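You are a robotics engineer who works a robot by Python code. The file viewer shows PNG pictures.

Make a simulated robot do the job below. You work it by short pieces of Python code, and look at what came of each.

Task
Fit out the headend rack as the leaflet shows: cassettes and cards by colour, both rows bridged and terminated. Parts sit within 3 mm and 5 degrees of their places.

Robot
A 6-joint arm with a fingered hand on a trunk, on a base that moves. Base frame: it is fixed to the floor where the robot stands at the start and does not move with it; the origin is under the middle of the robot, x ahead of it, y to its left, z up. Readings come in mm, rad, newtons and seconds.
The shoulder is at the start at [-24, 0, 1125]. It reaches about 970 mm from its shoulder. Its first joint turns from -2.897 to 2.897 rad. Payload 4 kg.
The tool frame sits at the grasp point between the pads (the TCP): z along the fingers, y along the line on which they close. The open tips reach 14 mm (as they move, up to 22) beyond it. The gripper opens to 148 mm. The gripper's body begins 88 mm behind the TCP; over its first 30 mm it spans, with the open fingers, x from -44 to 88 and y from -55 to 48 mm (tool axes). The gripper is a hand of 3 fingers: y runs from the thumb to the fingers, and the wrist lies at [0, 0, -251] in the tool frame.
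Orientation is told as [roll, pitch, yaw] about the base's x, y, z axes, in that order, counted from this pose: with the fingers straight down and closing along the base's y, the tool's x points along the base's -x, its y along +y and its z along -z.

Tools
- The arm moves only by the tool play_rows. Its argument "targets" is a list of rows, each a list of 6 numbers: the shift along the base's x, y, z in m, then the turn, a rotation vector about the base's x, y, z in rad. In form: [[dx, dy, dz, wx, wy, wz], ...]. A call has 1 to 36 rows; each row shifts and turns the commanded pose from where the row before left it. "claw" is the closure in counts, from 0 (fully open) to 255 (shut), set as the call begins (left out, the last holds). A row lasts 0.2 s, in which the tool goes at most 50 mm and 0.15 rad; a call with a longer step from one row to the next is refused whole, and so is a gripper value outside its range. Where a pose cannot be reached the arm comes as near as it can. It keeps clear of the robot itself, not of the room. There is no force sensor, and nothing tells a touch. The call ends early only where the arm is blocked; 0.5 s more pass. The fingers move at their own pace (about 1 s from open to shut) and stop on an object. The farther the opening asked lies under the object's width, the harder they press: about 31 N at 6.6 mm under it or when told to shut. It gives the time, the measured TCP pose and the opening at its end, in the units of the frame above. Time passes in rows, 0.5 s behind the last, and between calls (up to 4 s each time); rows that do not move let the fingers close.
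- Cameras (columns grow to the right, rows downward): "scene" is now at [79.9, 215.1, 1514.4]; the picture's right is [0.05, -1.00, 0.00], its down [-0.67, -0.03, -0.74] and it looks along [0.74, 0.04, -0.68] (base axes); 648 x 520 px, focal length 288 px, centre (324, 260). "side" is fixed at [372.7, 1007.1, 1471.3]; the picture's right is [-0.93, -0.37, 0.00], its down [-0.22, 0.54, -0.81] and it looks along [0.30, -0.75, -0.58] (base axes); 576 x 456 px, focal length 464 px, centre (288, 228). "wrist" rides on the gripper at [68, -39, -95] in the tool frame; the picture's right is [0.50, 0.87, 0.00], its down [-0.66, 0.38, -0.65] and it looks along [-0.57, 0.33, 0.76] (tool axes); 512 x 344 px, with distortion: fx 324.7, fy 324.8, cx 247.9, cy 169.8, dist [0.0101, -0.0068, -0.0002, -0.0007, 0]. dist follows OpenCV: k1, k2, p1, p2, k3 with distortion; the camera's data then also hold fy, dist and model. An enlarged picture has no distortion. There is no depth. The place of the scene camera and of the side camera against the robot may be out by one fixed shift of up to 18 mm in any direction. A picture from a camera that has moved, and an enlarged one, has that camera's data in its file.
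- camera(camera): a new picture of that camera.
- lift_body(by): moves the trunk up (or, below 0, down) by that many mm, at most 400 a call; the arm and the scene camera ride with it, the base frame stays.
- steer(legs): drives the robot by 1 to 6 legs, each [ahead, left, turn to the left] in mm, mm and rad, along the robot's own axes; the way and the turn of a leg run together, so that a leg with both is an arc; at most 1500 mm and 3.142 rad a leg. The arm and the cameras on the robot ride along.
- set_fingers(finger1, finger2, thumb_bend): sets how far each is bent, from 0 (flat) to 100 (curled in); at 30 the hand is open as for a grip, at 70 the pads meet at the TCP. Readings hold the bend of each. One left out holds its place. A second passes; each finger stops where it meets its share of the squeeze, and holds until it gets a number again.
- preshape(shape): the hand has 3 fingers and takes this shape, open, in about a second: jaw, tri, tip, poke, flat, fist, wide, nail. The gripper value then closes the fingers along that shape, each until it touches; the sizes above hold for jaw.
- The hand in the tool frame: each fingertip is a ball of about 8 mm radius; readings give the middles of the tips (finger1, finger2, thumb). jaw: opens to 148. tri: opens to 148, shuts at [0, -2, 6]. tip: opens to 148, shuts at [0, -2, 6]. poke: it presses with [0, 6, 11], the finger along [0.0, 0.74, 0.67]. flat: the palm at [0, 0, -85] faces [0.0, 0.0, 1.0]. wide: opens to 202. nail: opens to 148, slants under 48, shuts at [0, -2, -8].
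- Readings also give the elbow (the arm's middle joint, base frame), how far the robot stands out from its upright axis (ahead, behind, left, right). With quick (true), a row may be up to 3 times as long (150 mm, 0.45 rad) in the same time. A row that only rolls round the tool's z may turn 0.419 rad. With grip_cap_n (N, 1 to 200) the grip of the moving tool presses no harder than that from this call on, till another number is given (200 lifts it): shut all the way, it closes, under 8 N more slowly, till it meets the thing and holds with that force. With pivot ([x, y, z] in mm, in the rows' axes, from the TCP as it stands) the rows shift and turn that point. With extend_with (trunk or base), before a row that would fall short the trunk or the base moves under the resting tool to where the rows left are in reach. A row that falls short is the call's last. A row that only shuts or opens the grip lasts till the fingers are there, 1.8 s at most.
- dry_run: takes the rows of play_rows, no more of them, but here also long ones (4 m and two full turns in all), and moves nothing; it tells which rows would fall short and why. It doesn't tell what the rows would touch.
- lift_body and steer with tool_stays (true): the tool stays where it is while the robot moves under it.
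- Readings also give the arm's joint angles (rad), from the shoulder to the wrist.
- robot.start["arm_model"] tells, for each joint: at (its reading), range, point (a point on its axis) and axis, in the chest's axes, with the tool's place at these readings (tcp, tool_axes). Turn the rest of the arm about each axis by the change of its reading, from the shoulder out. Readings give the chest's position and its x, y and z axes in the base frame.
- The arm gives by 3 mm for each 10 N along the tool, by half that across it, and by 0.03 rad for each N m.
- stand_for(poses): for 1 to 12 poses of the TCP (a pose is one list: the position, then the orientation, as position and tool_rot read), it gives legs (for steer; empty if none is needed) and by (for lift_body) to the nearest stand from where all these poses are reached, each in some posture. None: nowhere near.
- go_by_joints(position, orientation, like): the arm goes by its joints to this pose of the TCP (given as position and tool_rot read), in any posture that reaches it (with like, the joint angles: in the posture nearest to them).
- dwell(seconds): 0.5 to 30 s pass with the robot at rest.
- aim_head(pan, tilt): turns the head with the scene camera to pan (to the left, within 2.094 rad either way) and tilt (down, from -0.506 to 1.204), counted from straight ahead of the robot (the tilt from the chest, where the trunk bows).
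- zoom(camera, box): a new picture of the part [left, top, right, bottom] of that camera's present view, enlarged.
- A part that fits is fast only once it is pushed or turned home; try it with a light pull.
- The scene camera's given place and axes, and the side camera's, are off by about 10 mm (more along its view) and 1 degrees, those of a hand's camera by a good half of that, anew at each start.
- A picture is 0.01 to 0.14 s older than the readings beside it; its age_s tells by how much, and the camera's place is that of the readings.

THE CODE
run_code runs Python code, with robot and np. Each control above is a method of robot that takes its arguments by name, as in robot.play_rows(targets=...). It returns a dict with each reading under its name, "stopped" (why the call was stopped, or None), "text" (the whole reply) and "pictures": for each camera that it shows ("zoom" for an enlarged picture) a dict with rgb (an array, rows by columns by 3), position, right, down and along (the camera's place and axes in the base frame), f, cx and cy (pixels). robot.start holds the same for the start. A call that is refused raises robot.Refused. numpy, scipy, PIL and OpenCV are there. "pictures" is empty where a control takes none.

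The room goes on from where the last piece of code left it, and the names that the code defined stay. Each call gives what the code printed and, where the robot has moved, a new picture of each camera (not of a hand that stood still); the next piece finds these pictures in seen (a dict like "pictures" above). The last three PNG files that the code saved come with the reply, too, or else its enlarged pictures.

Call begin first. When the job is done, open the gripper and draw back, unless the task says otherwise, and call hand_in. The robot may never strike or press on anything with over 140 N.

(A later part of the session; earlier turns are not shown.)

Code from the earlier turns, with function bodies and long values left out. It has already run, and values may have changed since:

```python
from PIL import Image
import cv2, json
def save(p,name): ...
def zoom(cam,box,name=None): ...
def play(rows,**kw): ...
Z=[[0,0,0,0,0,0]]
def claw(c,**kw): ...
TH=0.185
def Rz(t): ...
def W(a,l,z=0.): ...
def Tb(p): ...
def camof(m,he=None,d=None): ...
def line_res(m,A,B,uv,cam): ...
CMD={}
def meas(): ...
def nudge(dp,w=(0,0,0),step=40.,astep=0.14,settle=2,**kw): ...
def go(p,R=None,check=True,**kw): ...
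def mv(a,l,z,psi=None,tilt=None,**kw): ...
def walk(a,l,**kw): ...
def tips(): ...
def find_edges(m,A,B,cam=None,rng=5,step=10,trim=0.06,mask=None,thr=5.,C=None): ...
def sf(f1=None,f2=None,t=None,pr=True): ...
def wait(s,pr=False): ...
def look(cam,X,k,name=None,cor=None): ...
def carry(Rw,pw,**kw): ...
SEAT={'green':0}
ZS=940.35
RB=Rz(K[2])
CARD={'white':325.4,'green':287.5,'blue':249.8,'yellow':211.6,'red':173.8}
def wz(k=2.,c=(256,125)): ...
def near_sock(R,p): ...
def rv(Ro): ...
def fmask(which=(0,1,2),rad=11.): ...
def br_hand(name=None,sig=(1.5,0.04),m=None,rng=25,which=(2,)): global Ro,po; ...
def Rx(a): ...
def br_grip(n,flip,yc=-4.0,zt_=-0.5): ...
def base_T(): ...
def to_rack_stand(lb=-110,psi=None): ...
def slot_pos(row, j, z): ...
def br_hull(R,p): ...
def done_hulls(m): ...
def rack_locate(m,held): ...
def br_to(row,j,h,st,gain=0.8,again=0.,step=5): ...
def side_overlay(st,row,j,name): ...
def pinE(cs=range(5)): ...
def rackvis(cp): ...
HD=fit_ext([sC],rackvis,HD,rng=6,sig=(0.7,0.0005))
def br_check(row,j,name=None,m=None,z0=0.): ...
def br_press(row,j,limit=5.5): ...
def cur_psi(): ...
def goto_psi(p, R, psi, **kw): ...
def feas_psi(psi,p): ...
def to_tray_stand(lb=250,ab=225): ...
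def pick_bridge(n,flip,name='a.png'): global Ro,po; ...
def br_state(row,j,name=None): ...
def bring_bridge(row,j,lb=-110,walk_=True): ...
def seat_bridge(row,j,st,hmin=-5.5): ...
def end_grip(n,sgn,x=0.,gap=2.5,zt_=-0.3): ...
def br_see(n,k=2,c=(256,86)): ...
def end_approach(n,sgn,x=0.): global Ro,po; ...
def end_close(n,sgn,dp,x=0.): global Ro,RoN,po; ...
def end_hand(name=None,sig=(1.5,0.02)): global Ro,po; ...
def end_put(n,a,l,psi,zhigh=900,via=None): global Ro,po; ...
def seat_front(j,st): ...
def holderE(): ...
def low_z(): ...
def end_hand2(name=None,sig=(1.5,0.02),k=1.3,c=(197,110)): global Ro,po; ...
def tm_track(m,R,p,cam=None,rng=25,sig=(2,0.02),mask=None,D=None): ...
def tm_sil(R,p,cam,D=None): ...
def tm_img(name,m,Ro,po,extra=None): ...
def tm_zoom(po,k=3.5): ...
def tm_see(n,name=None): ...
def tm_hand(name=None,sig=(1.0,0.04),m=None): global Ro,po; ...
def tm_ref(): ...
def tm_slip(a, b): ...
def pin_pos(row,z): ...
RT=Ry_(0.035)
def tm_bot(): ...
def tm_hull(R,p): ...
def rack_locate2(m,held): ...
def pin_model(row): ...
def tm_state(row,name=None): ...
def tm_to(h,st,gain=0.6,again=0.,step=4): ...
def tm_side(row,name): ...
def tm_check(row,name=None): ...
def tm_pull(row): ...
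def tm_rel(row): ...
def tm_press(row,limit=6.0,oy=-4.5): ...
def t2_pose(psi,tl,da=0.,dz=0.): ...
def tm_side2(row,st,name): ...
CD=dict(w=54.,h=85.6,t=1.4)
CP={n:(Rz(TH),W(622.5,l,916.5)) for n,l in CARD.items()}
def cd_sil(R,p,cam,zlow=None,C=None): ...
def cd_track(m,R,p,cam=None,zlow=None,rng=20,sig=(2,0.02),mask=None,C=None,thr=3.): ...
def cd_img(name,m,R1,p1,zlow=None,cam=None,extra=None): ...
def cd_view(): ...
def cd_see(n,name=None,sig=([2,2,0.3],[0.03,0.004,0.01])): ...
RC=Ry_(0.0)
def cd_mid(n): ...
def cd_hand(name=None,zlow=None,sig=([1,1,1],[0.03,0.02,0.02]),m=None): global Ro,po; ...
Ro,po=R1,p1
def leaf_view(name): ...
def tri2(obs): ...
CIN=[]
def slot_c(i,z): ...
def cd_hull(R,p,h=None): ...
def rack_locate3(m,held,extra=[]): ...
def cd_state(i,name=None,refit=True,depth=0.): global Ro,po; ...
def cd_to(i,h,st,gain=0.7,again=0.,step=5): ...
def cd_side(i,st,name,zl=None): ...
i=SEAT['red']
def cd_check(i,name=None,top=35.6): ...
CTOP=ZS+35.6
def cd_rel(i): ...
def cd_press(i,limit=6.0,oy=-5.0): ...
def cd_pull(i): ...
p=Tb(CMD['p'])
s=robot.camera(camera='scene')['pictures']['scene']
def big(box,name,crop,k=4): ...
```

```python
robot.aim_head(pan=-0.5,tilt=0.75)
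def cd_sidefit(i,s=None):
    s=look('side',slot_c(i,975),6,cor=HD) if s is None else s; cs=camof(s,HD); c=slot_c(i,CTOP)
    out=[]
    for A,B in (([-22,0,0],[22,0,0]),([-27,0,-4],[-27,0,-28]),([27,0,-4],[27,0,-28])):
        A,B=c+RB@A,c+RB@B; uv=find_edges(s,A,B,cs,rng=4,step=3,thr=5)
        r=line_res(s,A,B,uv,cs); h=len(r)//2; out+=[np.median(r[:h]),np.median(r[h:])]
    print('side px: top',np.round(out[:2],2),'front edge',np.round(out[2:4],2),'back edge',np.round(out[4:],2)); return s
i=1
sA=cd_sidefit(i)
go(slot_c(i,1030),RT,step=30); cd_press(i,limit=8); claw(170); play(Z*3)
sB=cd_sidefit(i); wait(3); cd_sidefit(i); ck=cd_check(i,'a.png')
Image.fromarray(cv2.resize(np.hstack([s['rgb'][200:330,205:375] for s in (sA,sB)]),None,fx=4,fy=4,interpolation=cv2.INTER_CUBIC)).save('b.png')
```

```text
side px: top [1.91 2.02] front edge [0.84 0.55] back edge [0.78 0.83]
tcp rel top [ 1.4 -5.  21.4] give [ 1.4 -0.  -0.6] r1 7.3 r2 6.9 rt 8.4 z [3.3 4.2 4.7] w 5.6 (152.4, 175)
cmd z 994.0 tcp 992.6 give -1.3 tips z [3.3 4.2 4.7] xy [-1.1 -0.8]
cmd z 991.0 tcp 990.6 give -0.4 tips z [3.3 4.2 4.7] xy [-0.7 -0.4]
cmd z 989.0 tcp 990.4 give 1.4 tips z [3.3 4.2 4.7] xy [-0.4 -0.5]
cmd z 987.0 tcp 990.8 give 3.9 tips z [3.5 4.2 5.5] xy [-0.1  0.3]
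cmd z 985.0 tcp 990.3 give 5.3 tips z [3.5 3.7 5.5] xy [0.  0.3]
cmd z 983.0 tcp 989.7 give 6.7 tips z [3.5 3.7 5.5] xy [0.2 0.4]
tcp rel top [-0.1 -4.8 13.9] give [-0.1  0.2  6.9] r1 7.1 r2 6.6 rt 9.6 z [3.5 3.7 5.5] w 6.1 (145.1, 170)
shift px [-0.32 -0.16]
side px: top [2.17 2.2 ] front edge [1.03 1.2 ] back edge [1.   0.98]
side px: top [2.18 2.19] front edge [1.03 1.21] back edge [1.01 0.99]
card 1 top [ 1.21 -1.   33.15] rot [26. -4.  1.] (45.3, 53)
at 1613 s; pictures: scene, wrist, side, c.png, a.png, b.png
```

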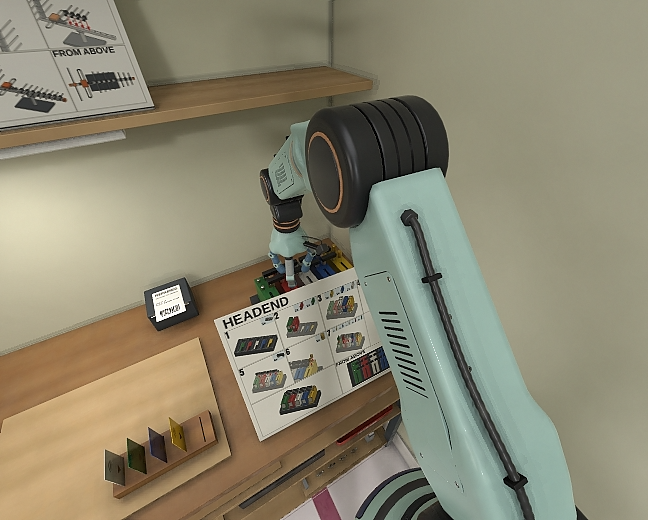

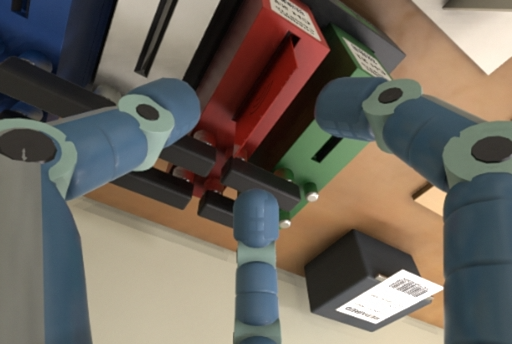

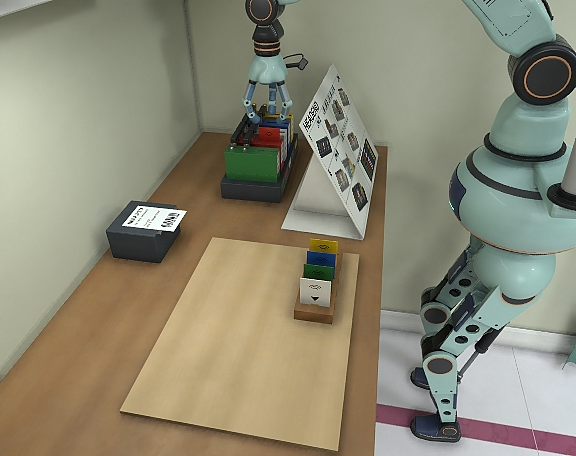

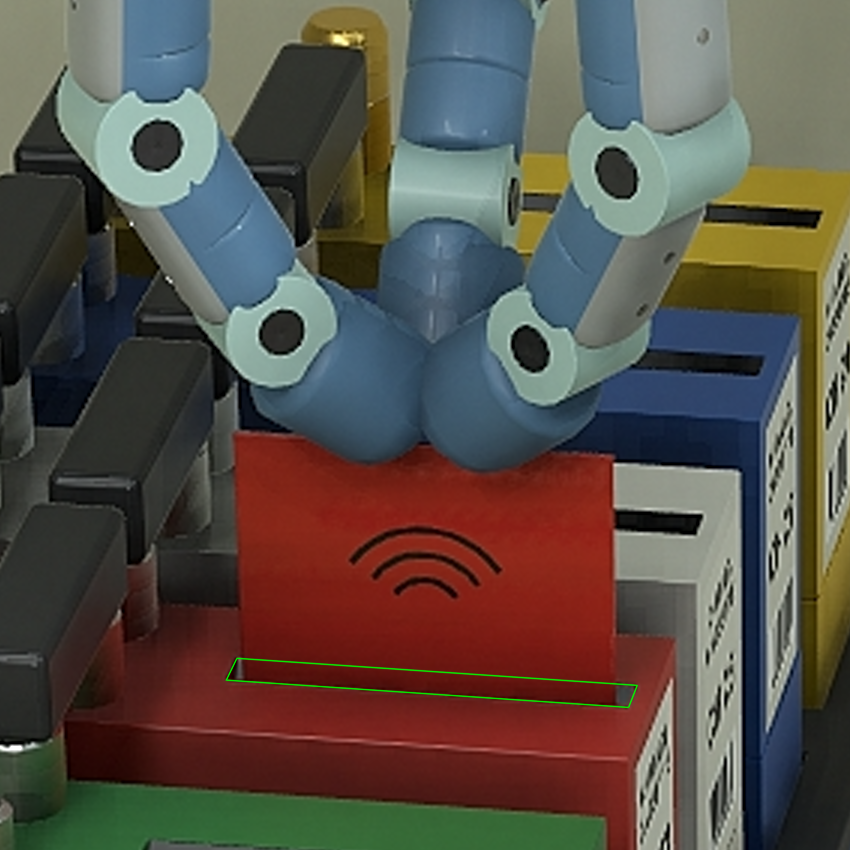

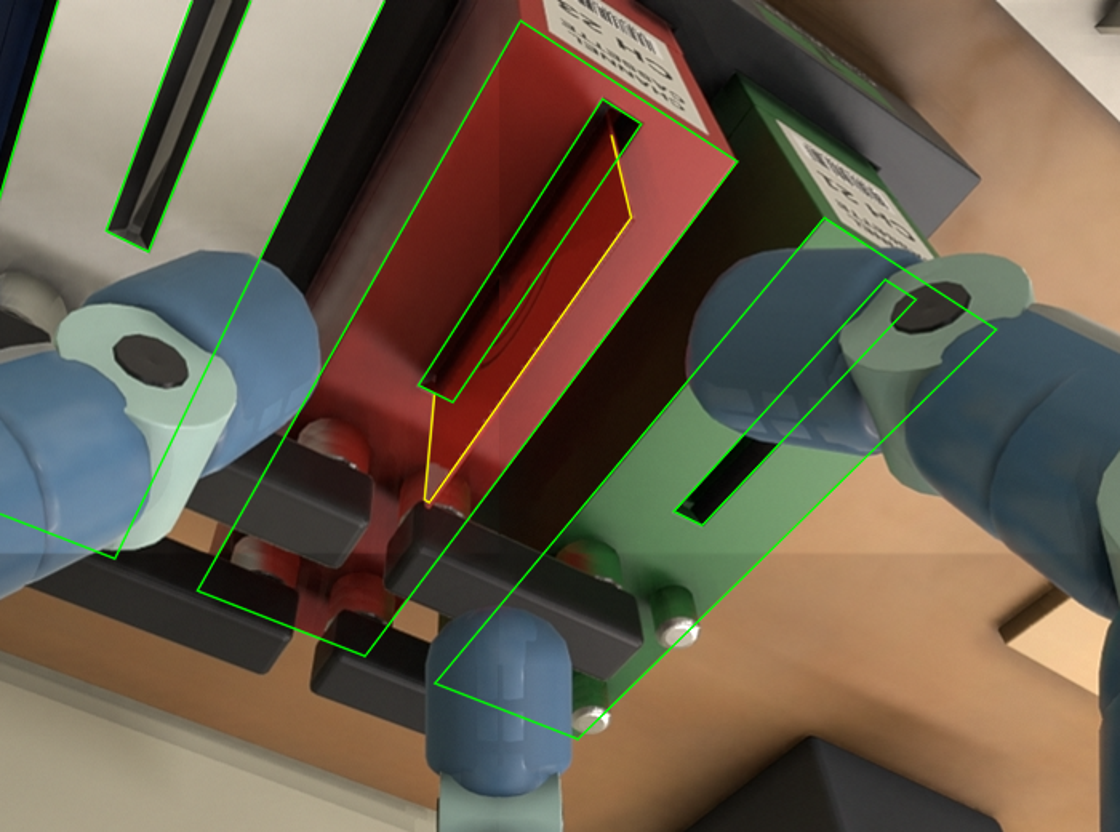

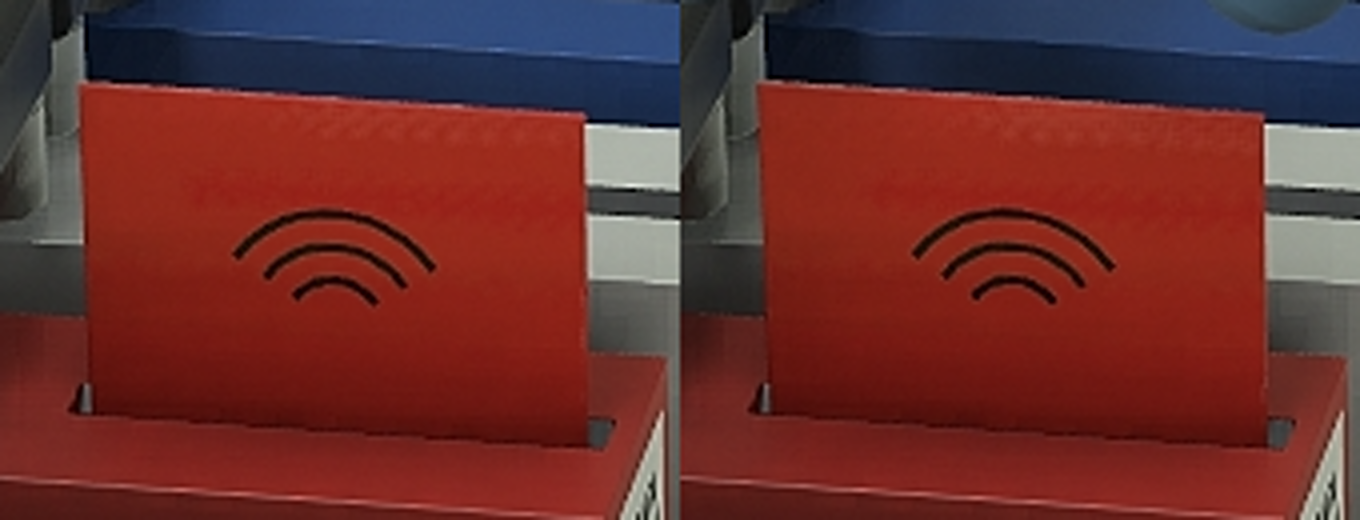

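```python
def card_to_tray(n):
    p=Tb(CMD['p']); mv(max(p[0],820),p[1],1030,step=25); mv(840,120,1030); mv(740,230,1030); walk(150,max(200,min(CARD[n],260)))
def pick_card(n):
    global Ro,po
    play(Z,grip_cap_n=6); sf(63,63,62,pr=False)
    c=CP[n][1]; go(c+W(0,2,90),RC,step=35); go(c+W(0,2,30),RC,step=12,settle=4)
    CP[n]=(Rz(TH)@Rx(-0.04),CP[n][1]+[0,0,915.5-CP[n][1][2]])
    for k in range(2): m,pt,Rt,R1,p1=cd_see(n,sig=([2,3,0.3],[0.05,0.004,0.01]))
    assert m['score'][0]>0.6*m['score'][1]
    nudge(CP[n][1]+W(0,3,14)-pt,step=8,settle=3); m,pt,Rt,R1,p1=cd_see(n); assert m['score'][0]>0.6*m['score'][1] and -7<p1[1]<-0.5
    d_=CP[n][1]+W(0,3,-4.6)-pt; nudge(d_*[0.7,0.7,1],step=5,settle=3); m,pt,Rt,R1,p1=cd_see(n); assert m['score'][0]>0.55*m['score'][1]
    mid=cd_mid(n); e=Tb(mid-pt); print('slot rel tcp',e.round(1))
    sf(68,68,62,pr=False); wait(0.5)
    nudge(W(e[0]*0.5,e[1]+2.0,0),step=2,settle=3)
    Rw,pw=CP[n]; CP[n]=(Rz(TH),np.r_[(meas()[0]+W(Tb(pw-meas()[0])[0],-2.7,0))[:2],pw[2]])
    m,pt,Rt,Ro,po=cd_see(n,sig=([1,3,0.3],[0.05,0.004,0.01]))
    sf(t=66,pr=False); sf(t=68,pr=False); sf(t=71.5); wait(0.6); po[1]=-0.9; cd_hand(zlow=-62)
    nudge([0,0,8],step=3,settle=3); m=cd_hand(zlow=-70); assert po[2]<-1.5
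    nudge([0,0,22],step=4,settle=3); m=cd_hand(sig=([1,1,1],[0.05,0.02,0.02])); assert po[2]<-1.5 and m['score'][0]>0.6*m['score'][1]
    nudge([0,0,80],step=12,settle=3); m=cd_hand('a.png'); del CARD[n]
card_to_tray('yellow'); pick_card('yellow')
```

```text
base [146.102 216.418] 0.164 t 1621.3
yellow T [622.6 213.5 915.3] rot [-55.  -0.   4.] in tool [-0.44  0.12 31.44] (58.2, 66)
yellow T [622.1 213.  914.9] rot [-54.  -0.  11.] in tool [ 0.05 -0.38 31.91] (57.3, 64)
yellow T [622.3 212.9 914.6] rot [-56.   1.   9.] in tool [ 0.84 -3.98 14.56] (57.5, 60)
yellow T [621.6 213.2 914.2] rot [-56.   2.   8.] in tool [-1.64 -2.65 -4.33] (61.7, 64)
slot rel tcp [ 1.5 -6.9  6.1]
yellow T [621.4 207.7 914.1] rot [ 3. -1.  7.] in tool [-0.17 -3.27 -5.15] (49.3, 50)
sf None None 71.5 [[10.5, 6.7, 6.3], [-9.5, 5.7, 5.8], [0.4, -6.7, 5.9]] [68.0, 68.0, 70.0] 1.4
in hand [-0.1  -0.39 -5.39] [ 23. -16. -12.] bottom [-1.5 -2.4 80.2] (69.3, 71) [[10.5, 6.7, 6.3], [-9.5, 5.7, 5.8], [0.4, -6.7, 5.9]]
in hand [-0.47 -0.06 -6.26] [ 19. -20.  -7.] bottom [-2.2 -1.7 79.3] (70.6, 72) [[10.5, 6.7, 6.3], [-9.5, 5.7, 5.8], [0.4, -6.7, 5.9]]
in hand [-0.11 -0.41 -5.31] [ 27. -12. -13.] bottom [-1.1 -2.7 80.2] (100.1, 108) [[10.5, 6.7, 6.3], [-9.5, 5.7, 5.8], [0.4, -6.7, 5.9]]
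in hand [-0.21 -0.36 -5.18] [ 19. -18. -10.] bottom [-1.7 -2.  80.4] (102.7, 107) [[10.5, 6.7, 6.3], [-9.5, 5.7, 5.8], [0.4, -6.7, 5.9]]
at 1646 s; pictures: scene, wrist, side, a.png
```

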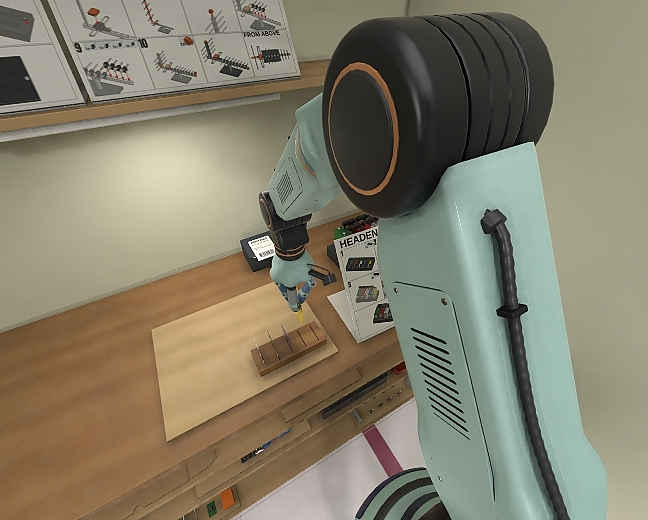

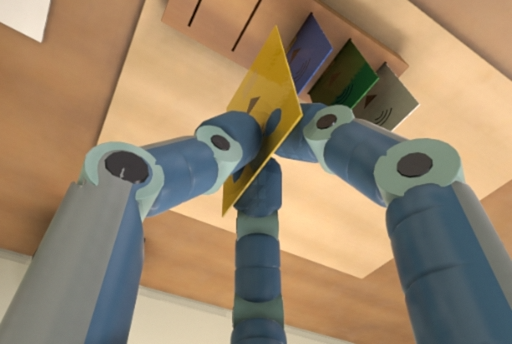

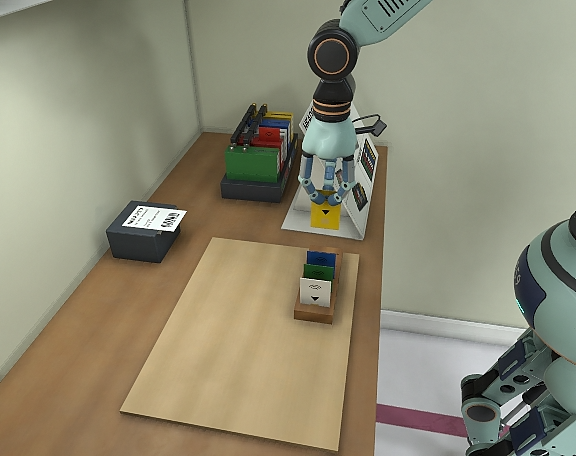

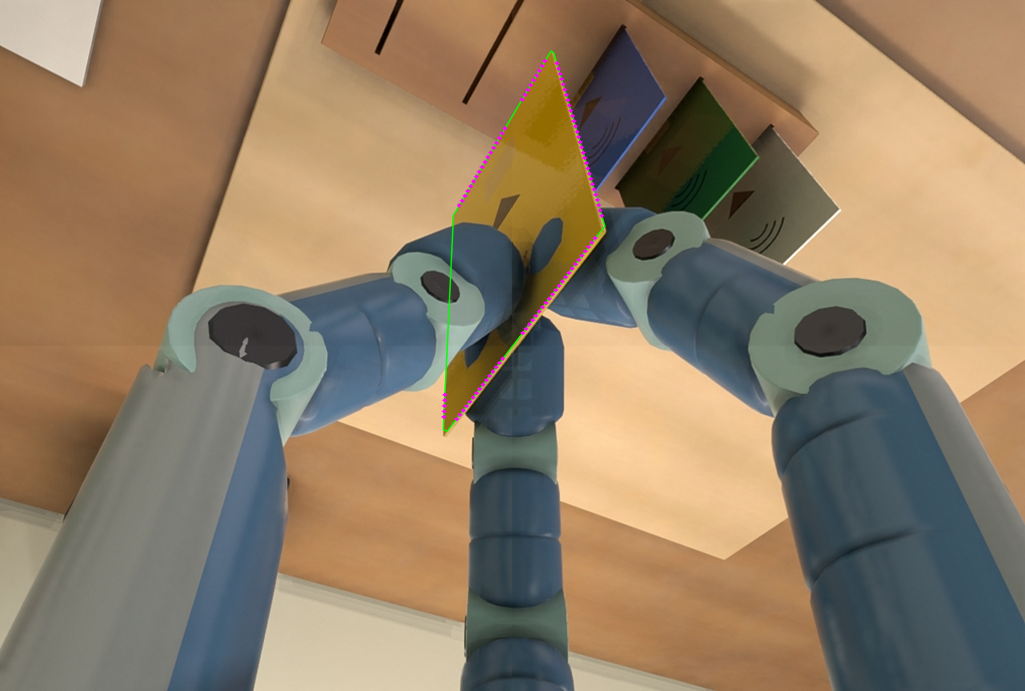

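```python
def bring_card(n,lb):
    i=SEAT[n]
    dl=lb-base_T()[1]; da=238-base_T()[0]; p=Tb(CMD['p']); mv(p[0],p[1],1045,step=20); mv(740-da,235-dl,1050,step=25); walk(238,lb)
    mv(815,170,1072,0.035,step=25,settle=2); m=cd_hand(); assert m['score'][0]>0.6*m['score'][1] and po[2]<-0.5
    carry(RB,slot_c(i,ZS+48+CD['h']),step=30,settle=2)
    carry(RB,slot_c(i,ZS+20+CD['h']),step=8,settle=4)
    st=cd_state(i); cd_to(i,7,st,gain=0.8,again=0.7); st=cd_state(i,'a.png')
    for k in range(3):
        if np.abs(st['e'].mean(0)[:2]).max()<0.9: break
        cd_to(i,5,st,gain=0.6); st=cd_state(i,'a.png')
    cd_side(i,st,'b.png'); return st
def seat_card(n,st):
    i=SEAT[n]; z0=po[2]; g0=st['give']; assert np.abs(st['e'].mean(0)[:2]).max()<1.3
    for h in (-4,-11,-22,-34,-43,-48.5):
        cd_to(i,h,st,gain=0.3,step=3); st=cd_state(i,depth=-h)
        if po[2]<z0-2.6 or st['give']-g0>2.6:
            print('stop'); assert h<-45; break
    sf(65,65,64,pr=False); wait(0.5); nudge([0,0,34],step=8,settle=3)
    ck=cd_check(i); cd_press(i); claw(170); play(Z*3); ck=cd_check(i,'a.png'); CIN.append(i)
    cd_sidefit(i); cd_side(i,dict(Rw=RB,pw=slot_c(i,CTOP)),'b.png',-35)
st=bring_card('yellow',-140)
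```

```text
base [ 236.012 -139.799] 0.179 t 1655.0
in hand [-1.45  0.1  -5.59] [ 21.  -9. -16.] bottom [-2.2 -1.7 80. ] (98.7, 106) [[10.5, 6.7, 6.3], [-9.5, 5.7, 5.8], [0.4, -6.7, 5.9]]
hand [-1.7  0.1 -5.4] [ 22.  -9. -17.] (90.7, 106) | corners [-24.9  -0.7  19.3] [29.1 -0.6 19.4] rot [-8. -1.  3.] give [ 1.8  0.  -0.5] (122.9, 150)
hand [-1.5 -0.1 -5.9] [ 18. -12. -15.] (97.9, 106) | corners [-26.8   0.3   7.4] [27.2  0.3  7.6] rot [ 9. -4. -0.] give [ 1.4 -0.2 -0.4] (104.9, 132)
at 1666 s; pictures: scene, wrist, side, a.png, b.png
```

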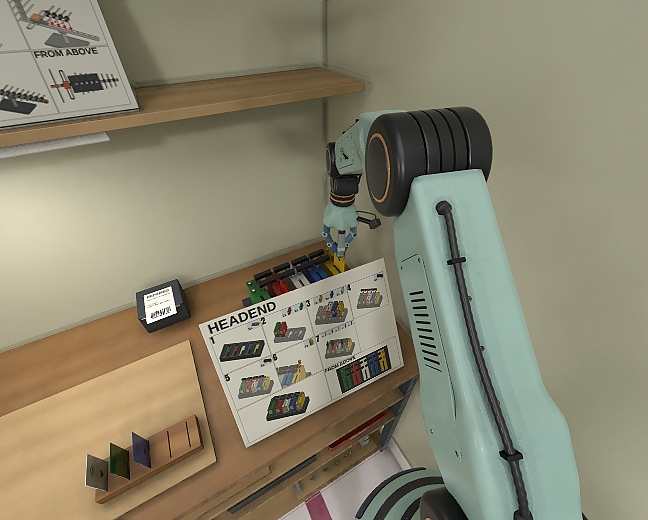

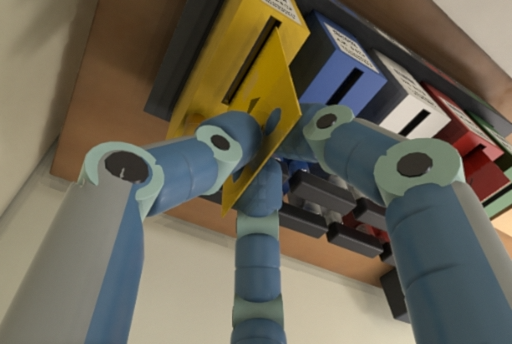

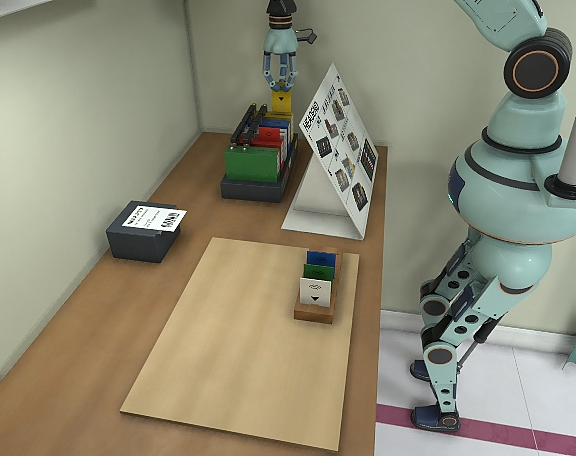

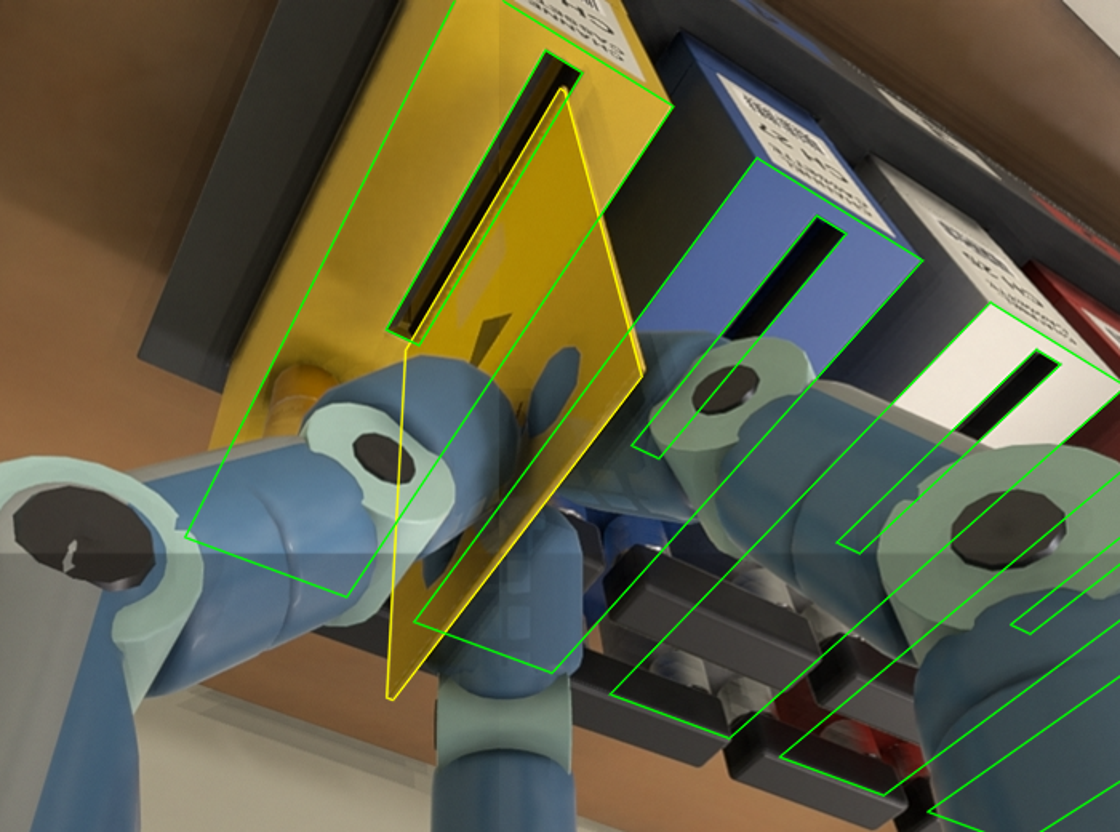

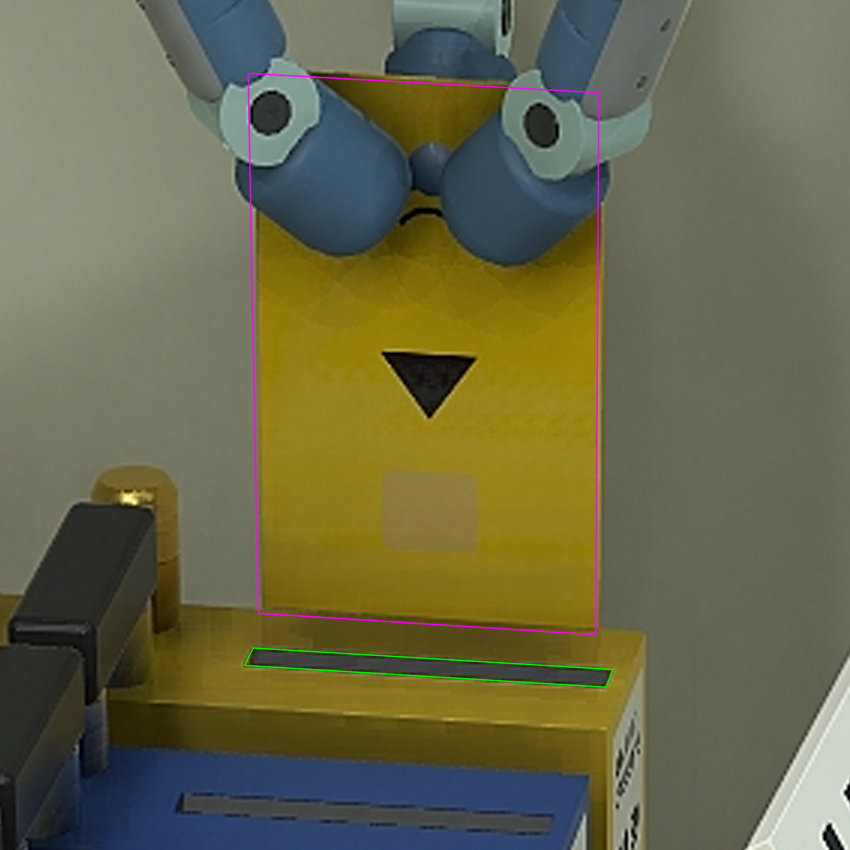

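```python
seat_card('yellow',st)
```

```text
hand [-1.4 -0.2 -6.2] [ 17. -14. -15.] (71.7, 74) | corners [-26.1  -0.   -3. ] [27.9 -0.  -2.8] rot [11. -4.  0.] give [ 2.3 -0.5  0.4] (97.4, 124)
hand [-1.  -0.3 -6.4] [ 23. -25. -15.] (71.0, 73) | corners [-27.2   0.2 -11.7] [ 26.8   0.3 -10.8] rot [  4. -16.   1.] give [ 0.8  0.5 -0.1] (74.3, 97)
hand [-1.1 -0.3 -6.3] [ 21. -22. -15.] (67.8, 70) | corners [-26.9   0.4 -23.4] [ 27.1   0.4 -22.6] rot [  8. -14.   1.] give [ 1.1  0.3 -1. ] (63.7, 84)
hand [-1.2 -0.3 -6.2] [ 16. -19. -13.] (63.6, 66) | corners [-26.4   0.5 -33.5] [ 27.6   0.5 -32.9] rot [ 11. -10.  -1.] give [ 1.9  0.3 -0.1] (52.5, 71)
hand [-1.1 -0.3 -6.3] [ 18. -22. -13.] (61.9, 63) | corners [-25.4   0.1 -43.8] [ 28.6  -0.  -43.2] rot [  9. -12.  -2.] give [ 3.   0.1 -0.6] (46.9, 65)
hand [-0.9 -0.6 -6.6] [ 24. -34. -16.] (59.4, 61) | corners [-25.3  -0.8 -48.9] [ 28.7  -0.7 -47.6] rot [  4. -25.   2.] give [ 2.7 -0.  -0.7] (45.4, 65)
card 4 top [ 0.92 -1.1  32.74] rot [17.  7. -3.] (27.9, 38)
tcp rel top [ 1.2 -5.6 21.4] give [ 1.2 -0.6 -0.6] r1 9.0 r2 8.7 rt 9.4 z [6.  6.  5.8] w 3.2 (82.7, 102)
cmd z 994.0 tcp 993.4 give -0.5 tips z [6.  6.  5.8] xy [ 0.8 -1.4]
cmd z 991.0 tcp 992.2 give 1.3 tips z [5.2 6.  5.8] xy [ 1.1 -0.1]
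cmd z 989.0 tcp 992.2 give 3.2 tips z [5.9 6.4 5.8] xy [0.8 0.1]
cmd z 987.0 tcp 992.6 give 5.6 tips z [5.4 4.6 5.8] xy [ 0.2 -0.9]
tcp rel top [ 1.4 -5.2 15.7] give [ 1.4 -0.2  4.7] r1 8.3 r2 8.5 rt 9.4 z [5.4 4.6 5.8] w 3.6 (80.4, 98)
shift px [-0.16 -0.02]
card 4 top [ 1.54 -1.36 33.27] rot [30. -1. -2.] (46.8, 55)
side px: top [1.53 1.62] front edge [1.27 1.19] back edge [0.95 1.23]
at 1693 s; pictures: scene, wrist, side, c.png, a.png, b.png
```

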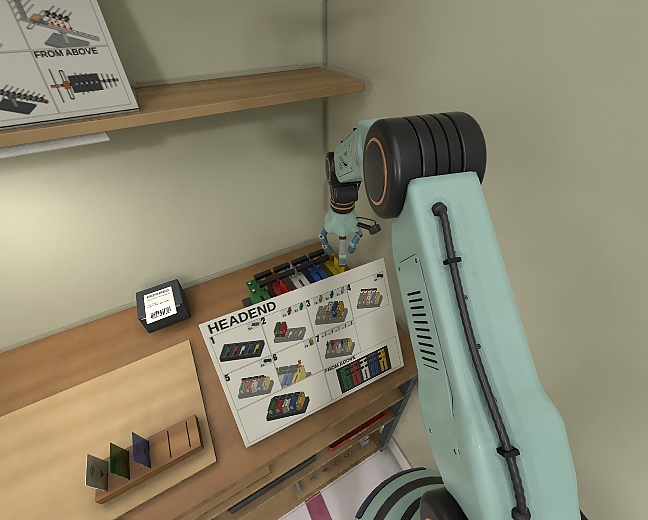

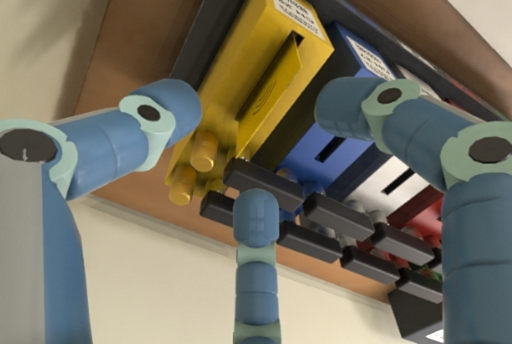

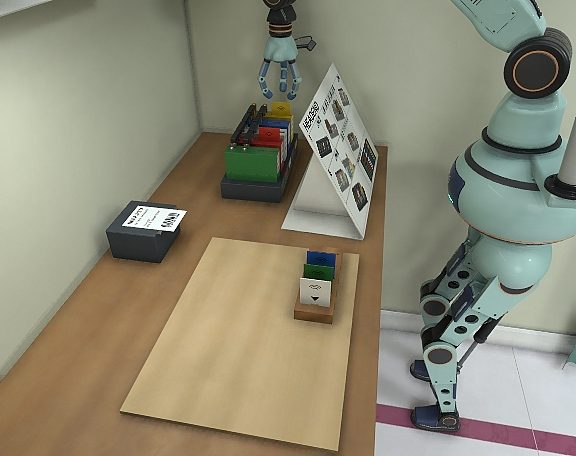

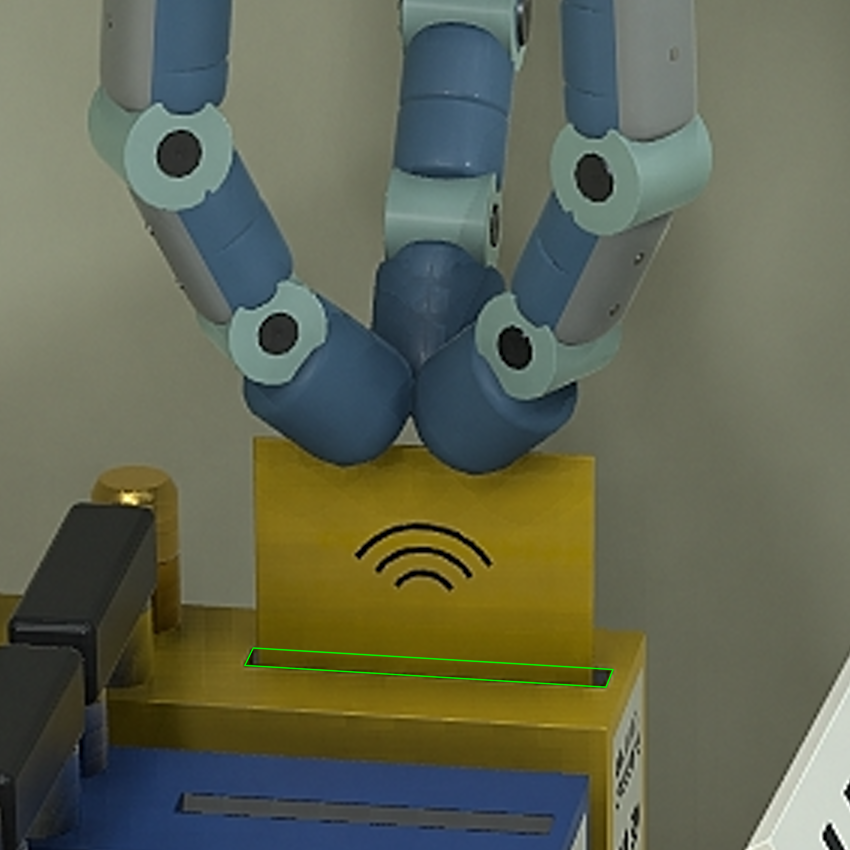

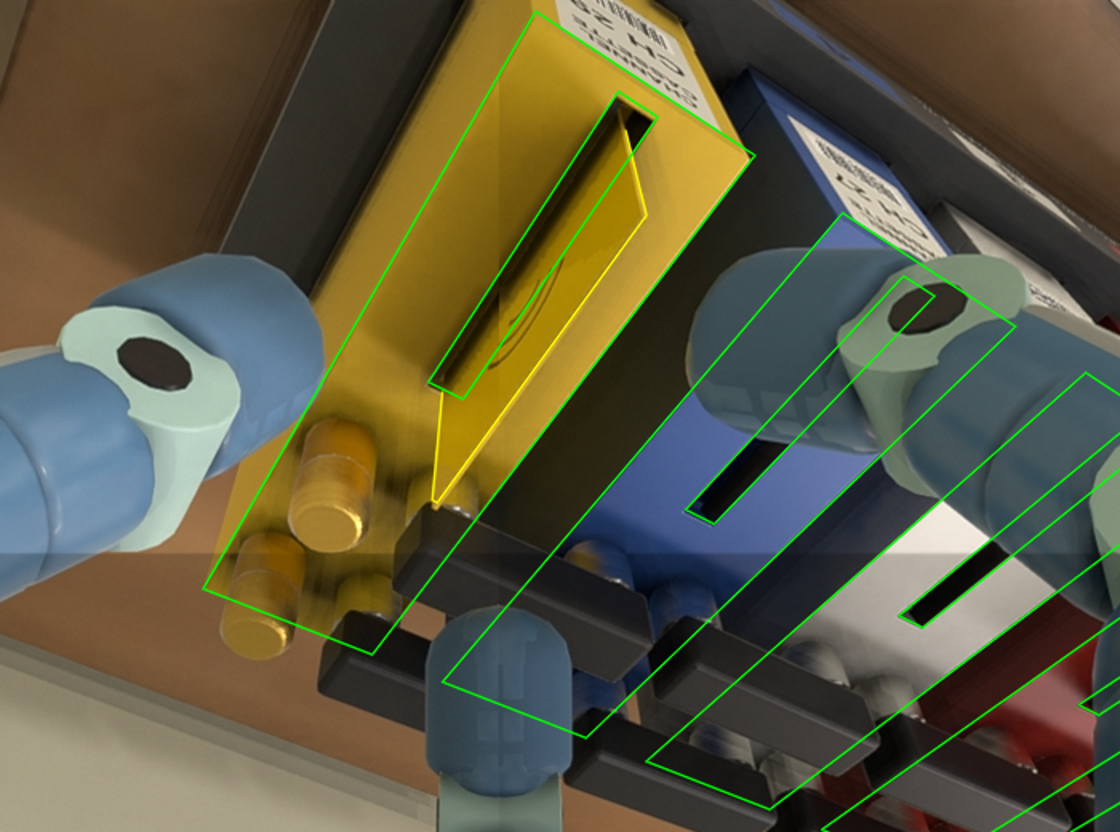

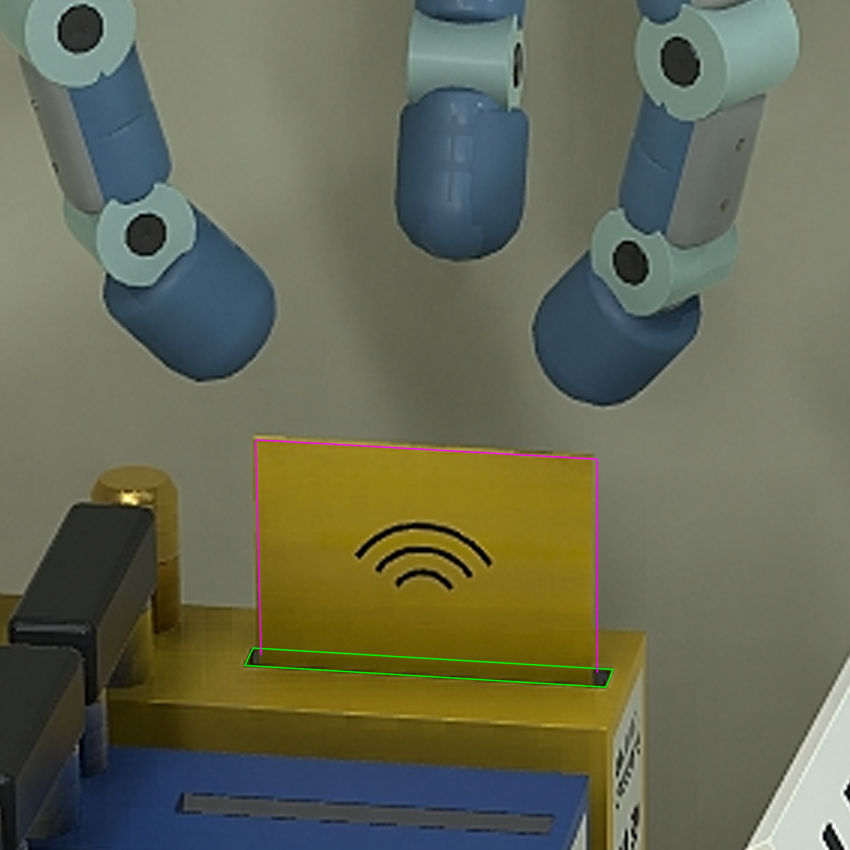

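```python
card_to_tray('blue'); pick_card('blue'); Image.open('a.png').save('c.png')
st=bring_card('blue',-130)
```

```text
base [150.026 257.497] 0.171 t 1703.3
blue T [622.5 252.3 915. ] rot [-55.  -1.   5.] in tool [-0.04 -0.29 32.77] (59.5, 64)
blue T [622.5 252.3 914.8] rot [-55.  -1.   4.] in tool [-0.12 -0.22 33.01] (60.9, 64)
blue T [623.2 251.5 914.7] rot [-57.  -1.   6.] in tool [ 0.44 -3.8  13.88] (57.3, 60)
blue T [622.9 251.4 914.7] rot [-56.  -2.   4.] in tool [-0.38 -1.99 -6.35] (57.6, 59)
slot rel tcp [ 0.5 -6.2  7.7]
blue T [622.9 249.9 914.7] rot [-33.   0.   1.] in tool [-0.96 -1.45 -4.78] (48.1, 49)
sf None None 71.5 [[9.8, 6.3, 6.0], [-9.8, 5.2, 6.4], [0.2, -6.9, 6.1]] [68.0, 68.0, 70.0] 1.8
in hand [-0.33 -0.07 -5.61] [ 46. -15.   1.] bottom [-1.6 -4.  79.9] (66.9, 70) [[9.8, 6.3, 6.0], [-10.8, 5.8, 5.0], [0.0, -7.0, 5.7]]
in hand [-0.58 -0.08 -5.52] [42. -2. 10.] bottom [-0.7 -3.6 80. ] (67.4, 71) [[9.8, 6.3, 6.0], [-9.7, 5.0, 5.0], [0.7, -8.4, 4.6]]
in hand [ 0.13 -0.59 -5.21] [46. -9.  5.] bottom [-0.6 -4.5 80.3] (100.0, 111) [[9.8, 6.3, 6.0], [-9.7, 5.0, 5.0], [0.7, -8.4, 4.6]]
in hand [ 0.65 -0.65 -5.31] [ 34. -23.  14.] bottom [-1.3 -3.6 80.2] (103.0, 108) [[9.8, 6.3, 6.0], [-9.7, 5.0, 5.0], [0.7, -8.4, 4.6]]
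base [ 239.451 -137.187] 0.171 t 1737.6
in hand [ 0.29 -0.52 -6.29] [ 34. -22.  15.] bottom [-1.6 -3.4 79.2] (108.2, 110) [[9.8, 6.3, 6.0], [-9.7, 5.0, 5.0], [0.2, -6.6, 4.8]]
hand [ 0.2 -0.5 -6.4] [ 33. -28.  19.] (98.5, 110) | corners [-26.5   0.9  19.1] [27.5  0.5 19.3] rot [-0. -4. -8.] give [ 0.1  0.7 -0.9] (139.4, 164)
hand [ 0.3 -0.5 -6.4] [ 34. -30.  20.] (100.0, 110) | corners [-25.4  -0.    7.4] [28.6  0.   7.6] rot [-1. -5.  0.] give [ 1.4  0.7 -0.4] (137.3, 168)
hand [ 0.4 -0.5 -6.4] [ 33. -31.  20.] (98.6, 110) | corners [-27.3  -0.3   4.7] [26.7 -0.3  5.1] rot [-0. -7. -0.] give [ 0.3  0.3 -0.6] (136.8, 164)
at 1749 s; pictures: scene, wrist, side, c.png, a.png, b.png
```

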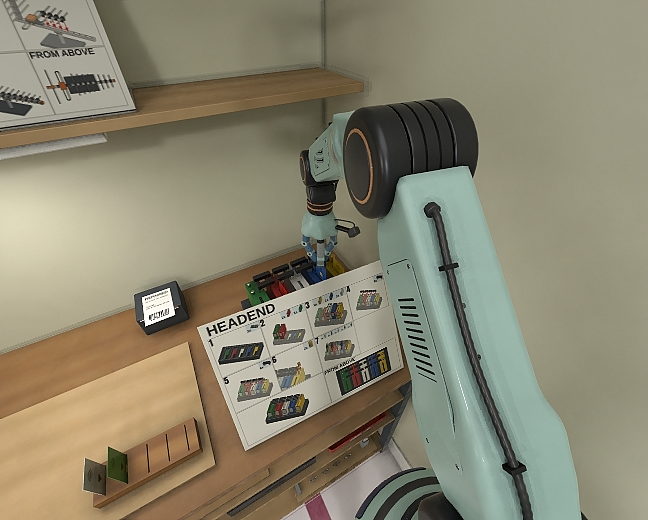

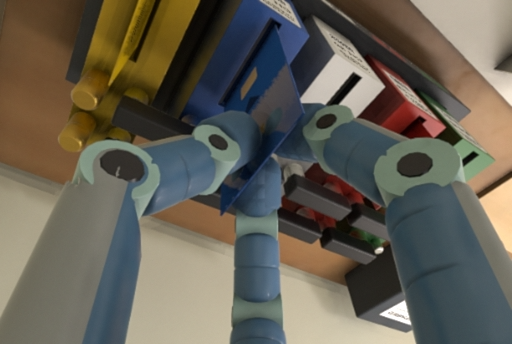

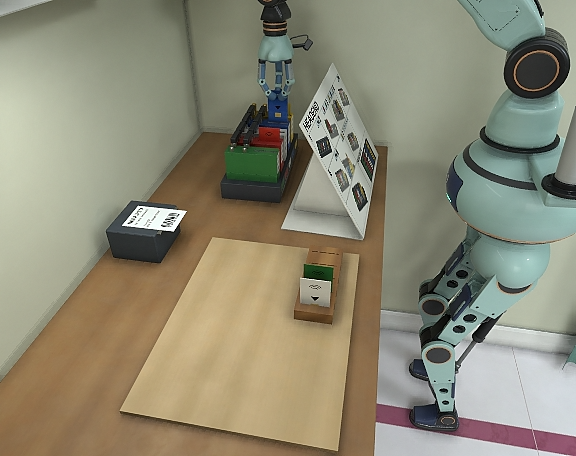

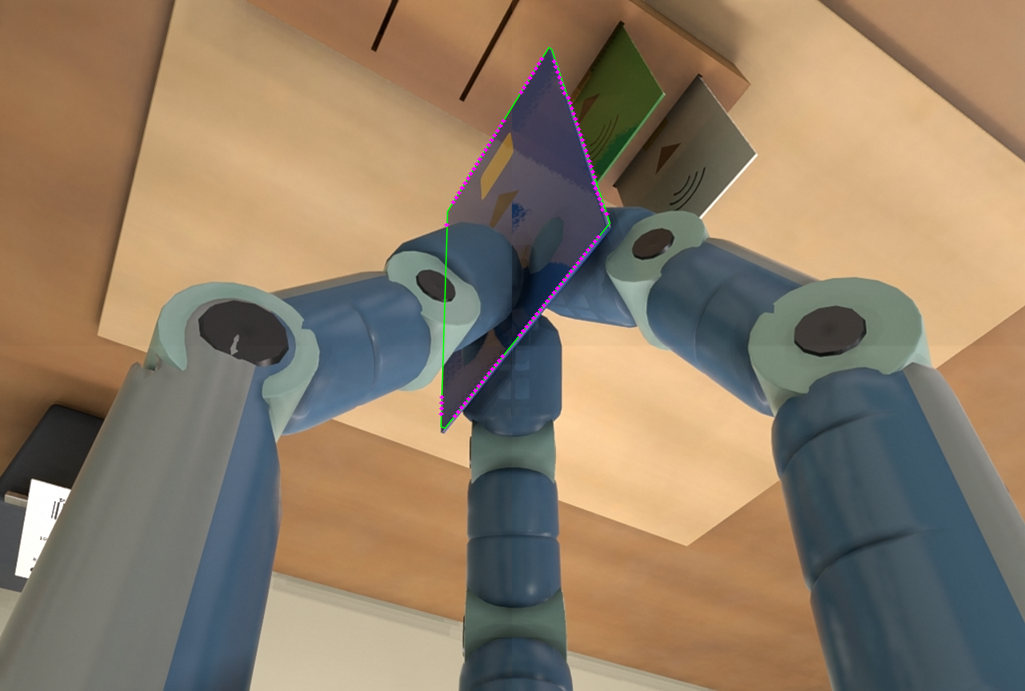

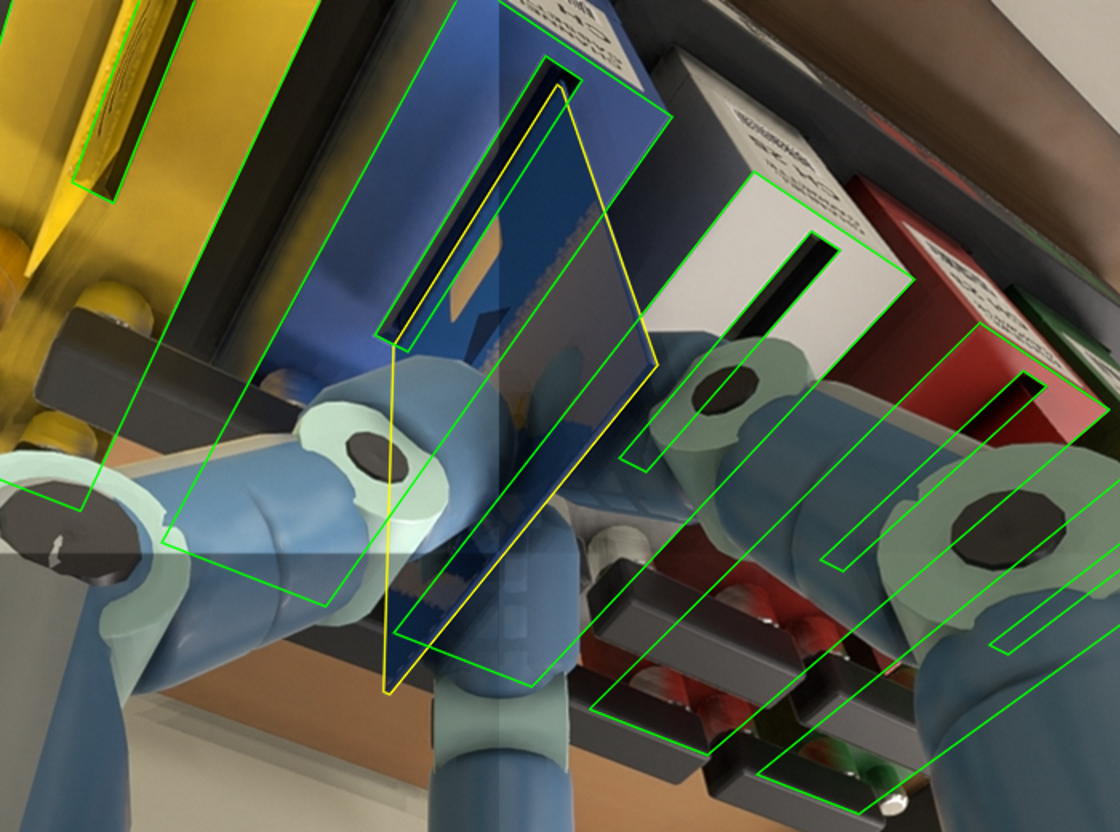

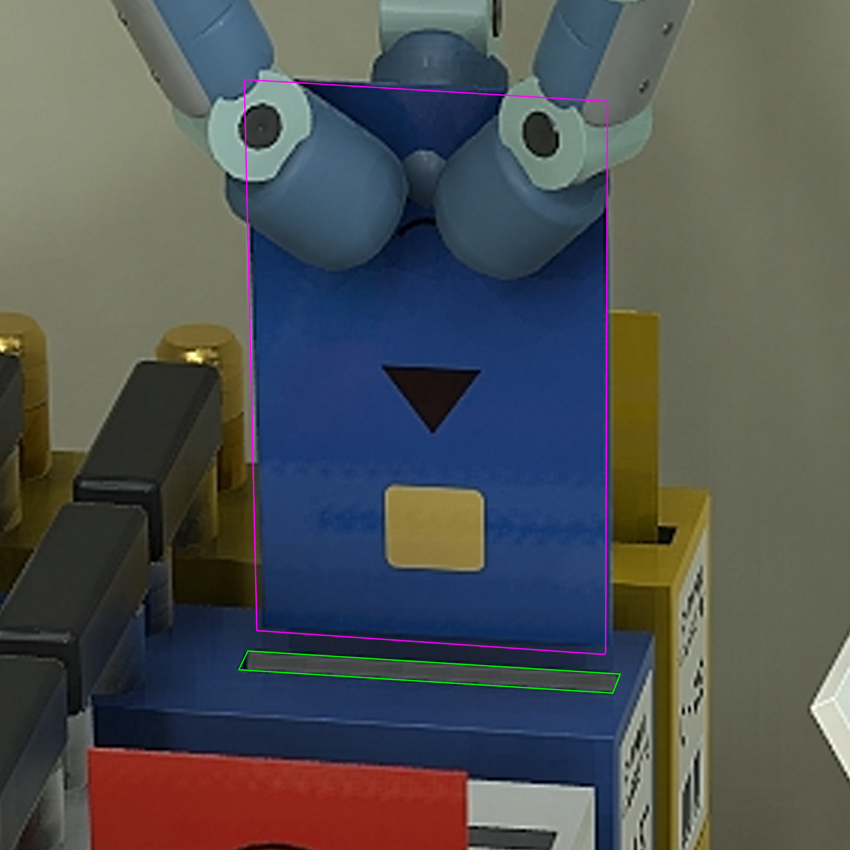

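```python
seat_card('blue',st)
```

```text
hand [ 0.5 -0.6 -6.6] [ 35. -33.  21.] (68.2, 75) | corners [-27.9  -0.1  -3.9] [26.1 -0.1 -3.4] rot [-3. -8. -0.] give [-0.4  0.7 -0.4] (134.8, 161)
hand [ 0.5 -0.7 -6.8] [ 36. -36.  22.] (67.2, 73) | corners [-26.7  -0.8  -9.9] [27.3 -0.9 -9.3] rot [ -3. -11.  -1.] give [0.4 0.1 0.7] (126.9, 154)
hand [ 0.3 -0.6 -6.4] [ 33. -33.  22.] (65.0, 70) | corners [-25.1  -0.8 -23.3] [ 28.9  -0.9 -22.9] rot [-1. -7. -1.] give [ 2.2 -0.6  0. ] (119.2, 147)
hand [-0.1 -0.5 -6.4] [ 35. -32.  17.] (63.6, 67) | corners [-26.8  -0.3 -34.8] [ 27.2  -0.1 -34.4] rot [-2. -8.  4.] give [ 0.6 -0.2 -0.5] (107.7, 130)
hand [ 0.5 -1.  -7.1] [ 30. -46.  13.] (61.4, 64) | corners [-27.   -1.6 -43.2] [ 26.9  -1.2 -42.1] rot [  3. -21.   8.] give [-0.2 -1.3 -0.9] (100.8, 124)
hand [ 0.4 -0.9 -7.1] [ 42. -50.  14.] (61.2, 63) | corners [-26.5  -1.9 -49.3] [ 27.5  -1.5 -47.9] rot [-10. -26.   7.] give [-0.2 -1.1 -1.1] (104.5, 126)
card 3 top [ 0.82 -2.13 35.43] rot [19. -1.  2.] (23.2, 35)
tcp rel top [-0.4 -4.9 22.7] give [-0.4  0.1  0.7] r1 9.7 r2 9.5 rt 10.3 z [5.7 6.2 5.9] w 3.9 (129.1, 155)
cmd z 994.0 tcp 993.8 give -0.1 tips z [5.7 6.2 5.9] xy [-0.5 -0.3]
cmd z 991.0 tcp 993.1 give 2.2 tips z [5.7 6.2 5.9] xy [-1.3 -0. ]
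cmd z 989.0 tcp 992.0 give 3.1 tips z [5.7 6.5 5.9] xy [-1.2  0.7]
cmd z 987.0 tcp 991.5 give 4.5 tips z [5.7 5.9 5.9] xy [0.2 0.2]
cmd z 985.0 tcp 991.3 give 6.3 tips z [4.8 4.4 5.9] xy [0.3 0.1]
cmd z 983.0 tcp 991.6 give 8.7 tips z [5.1 5.7 5.9] xy [-1.9  1.2]
tcp rel top [-0.7 -4.5 15.7] give [-0.7  0.5  8.7] r1 7.6 r2 9.3 rt 10.3 z [5.1 5.7 5.9] w 3.3 (126.8, 151)
shift px [-0.46  0.79]
card 3 top [ 2.32  0.15 33.21] rot [15. -0.  4.] (45.0, 53)
side px: top [0.72 0.79] front edge [1.48 1.31] back edge [1.82 1.86]
at 1778 s; pictures: scene, wrist, side, c.png, a.png, b.png
```

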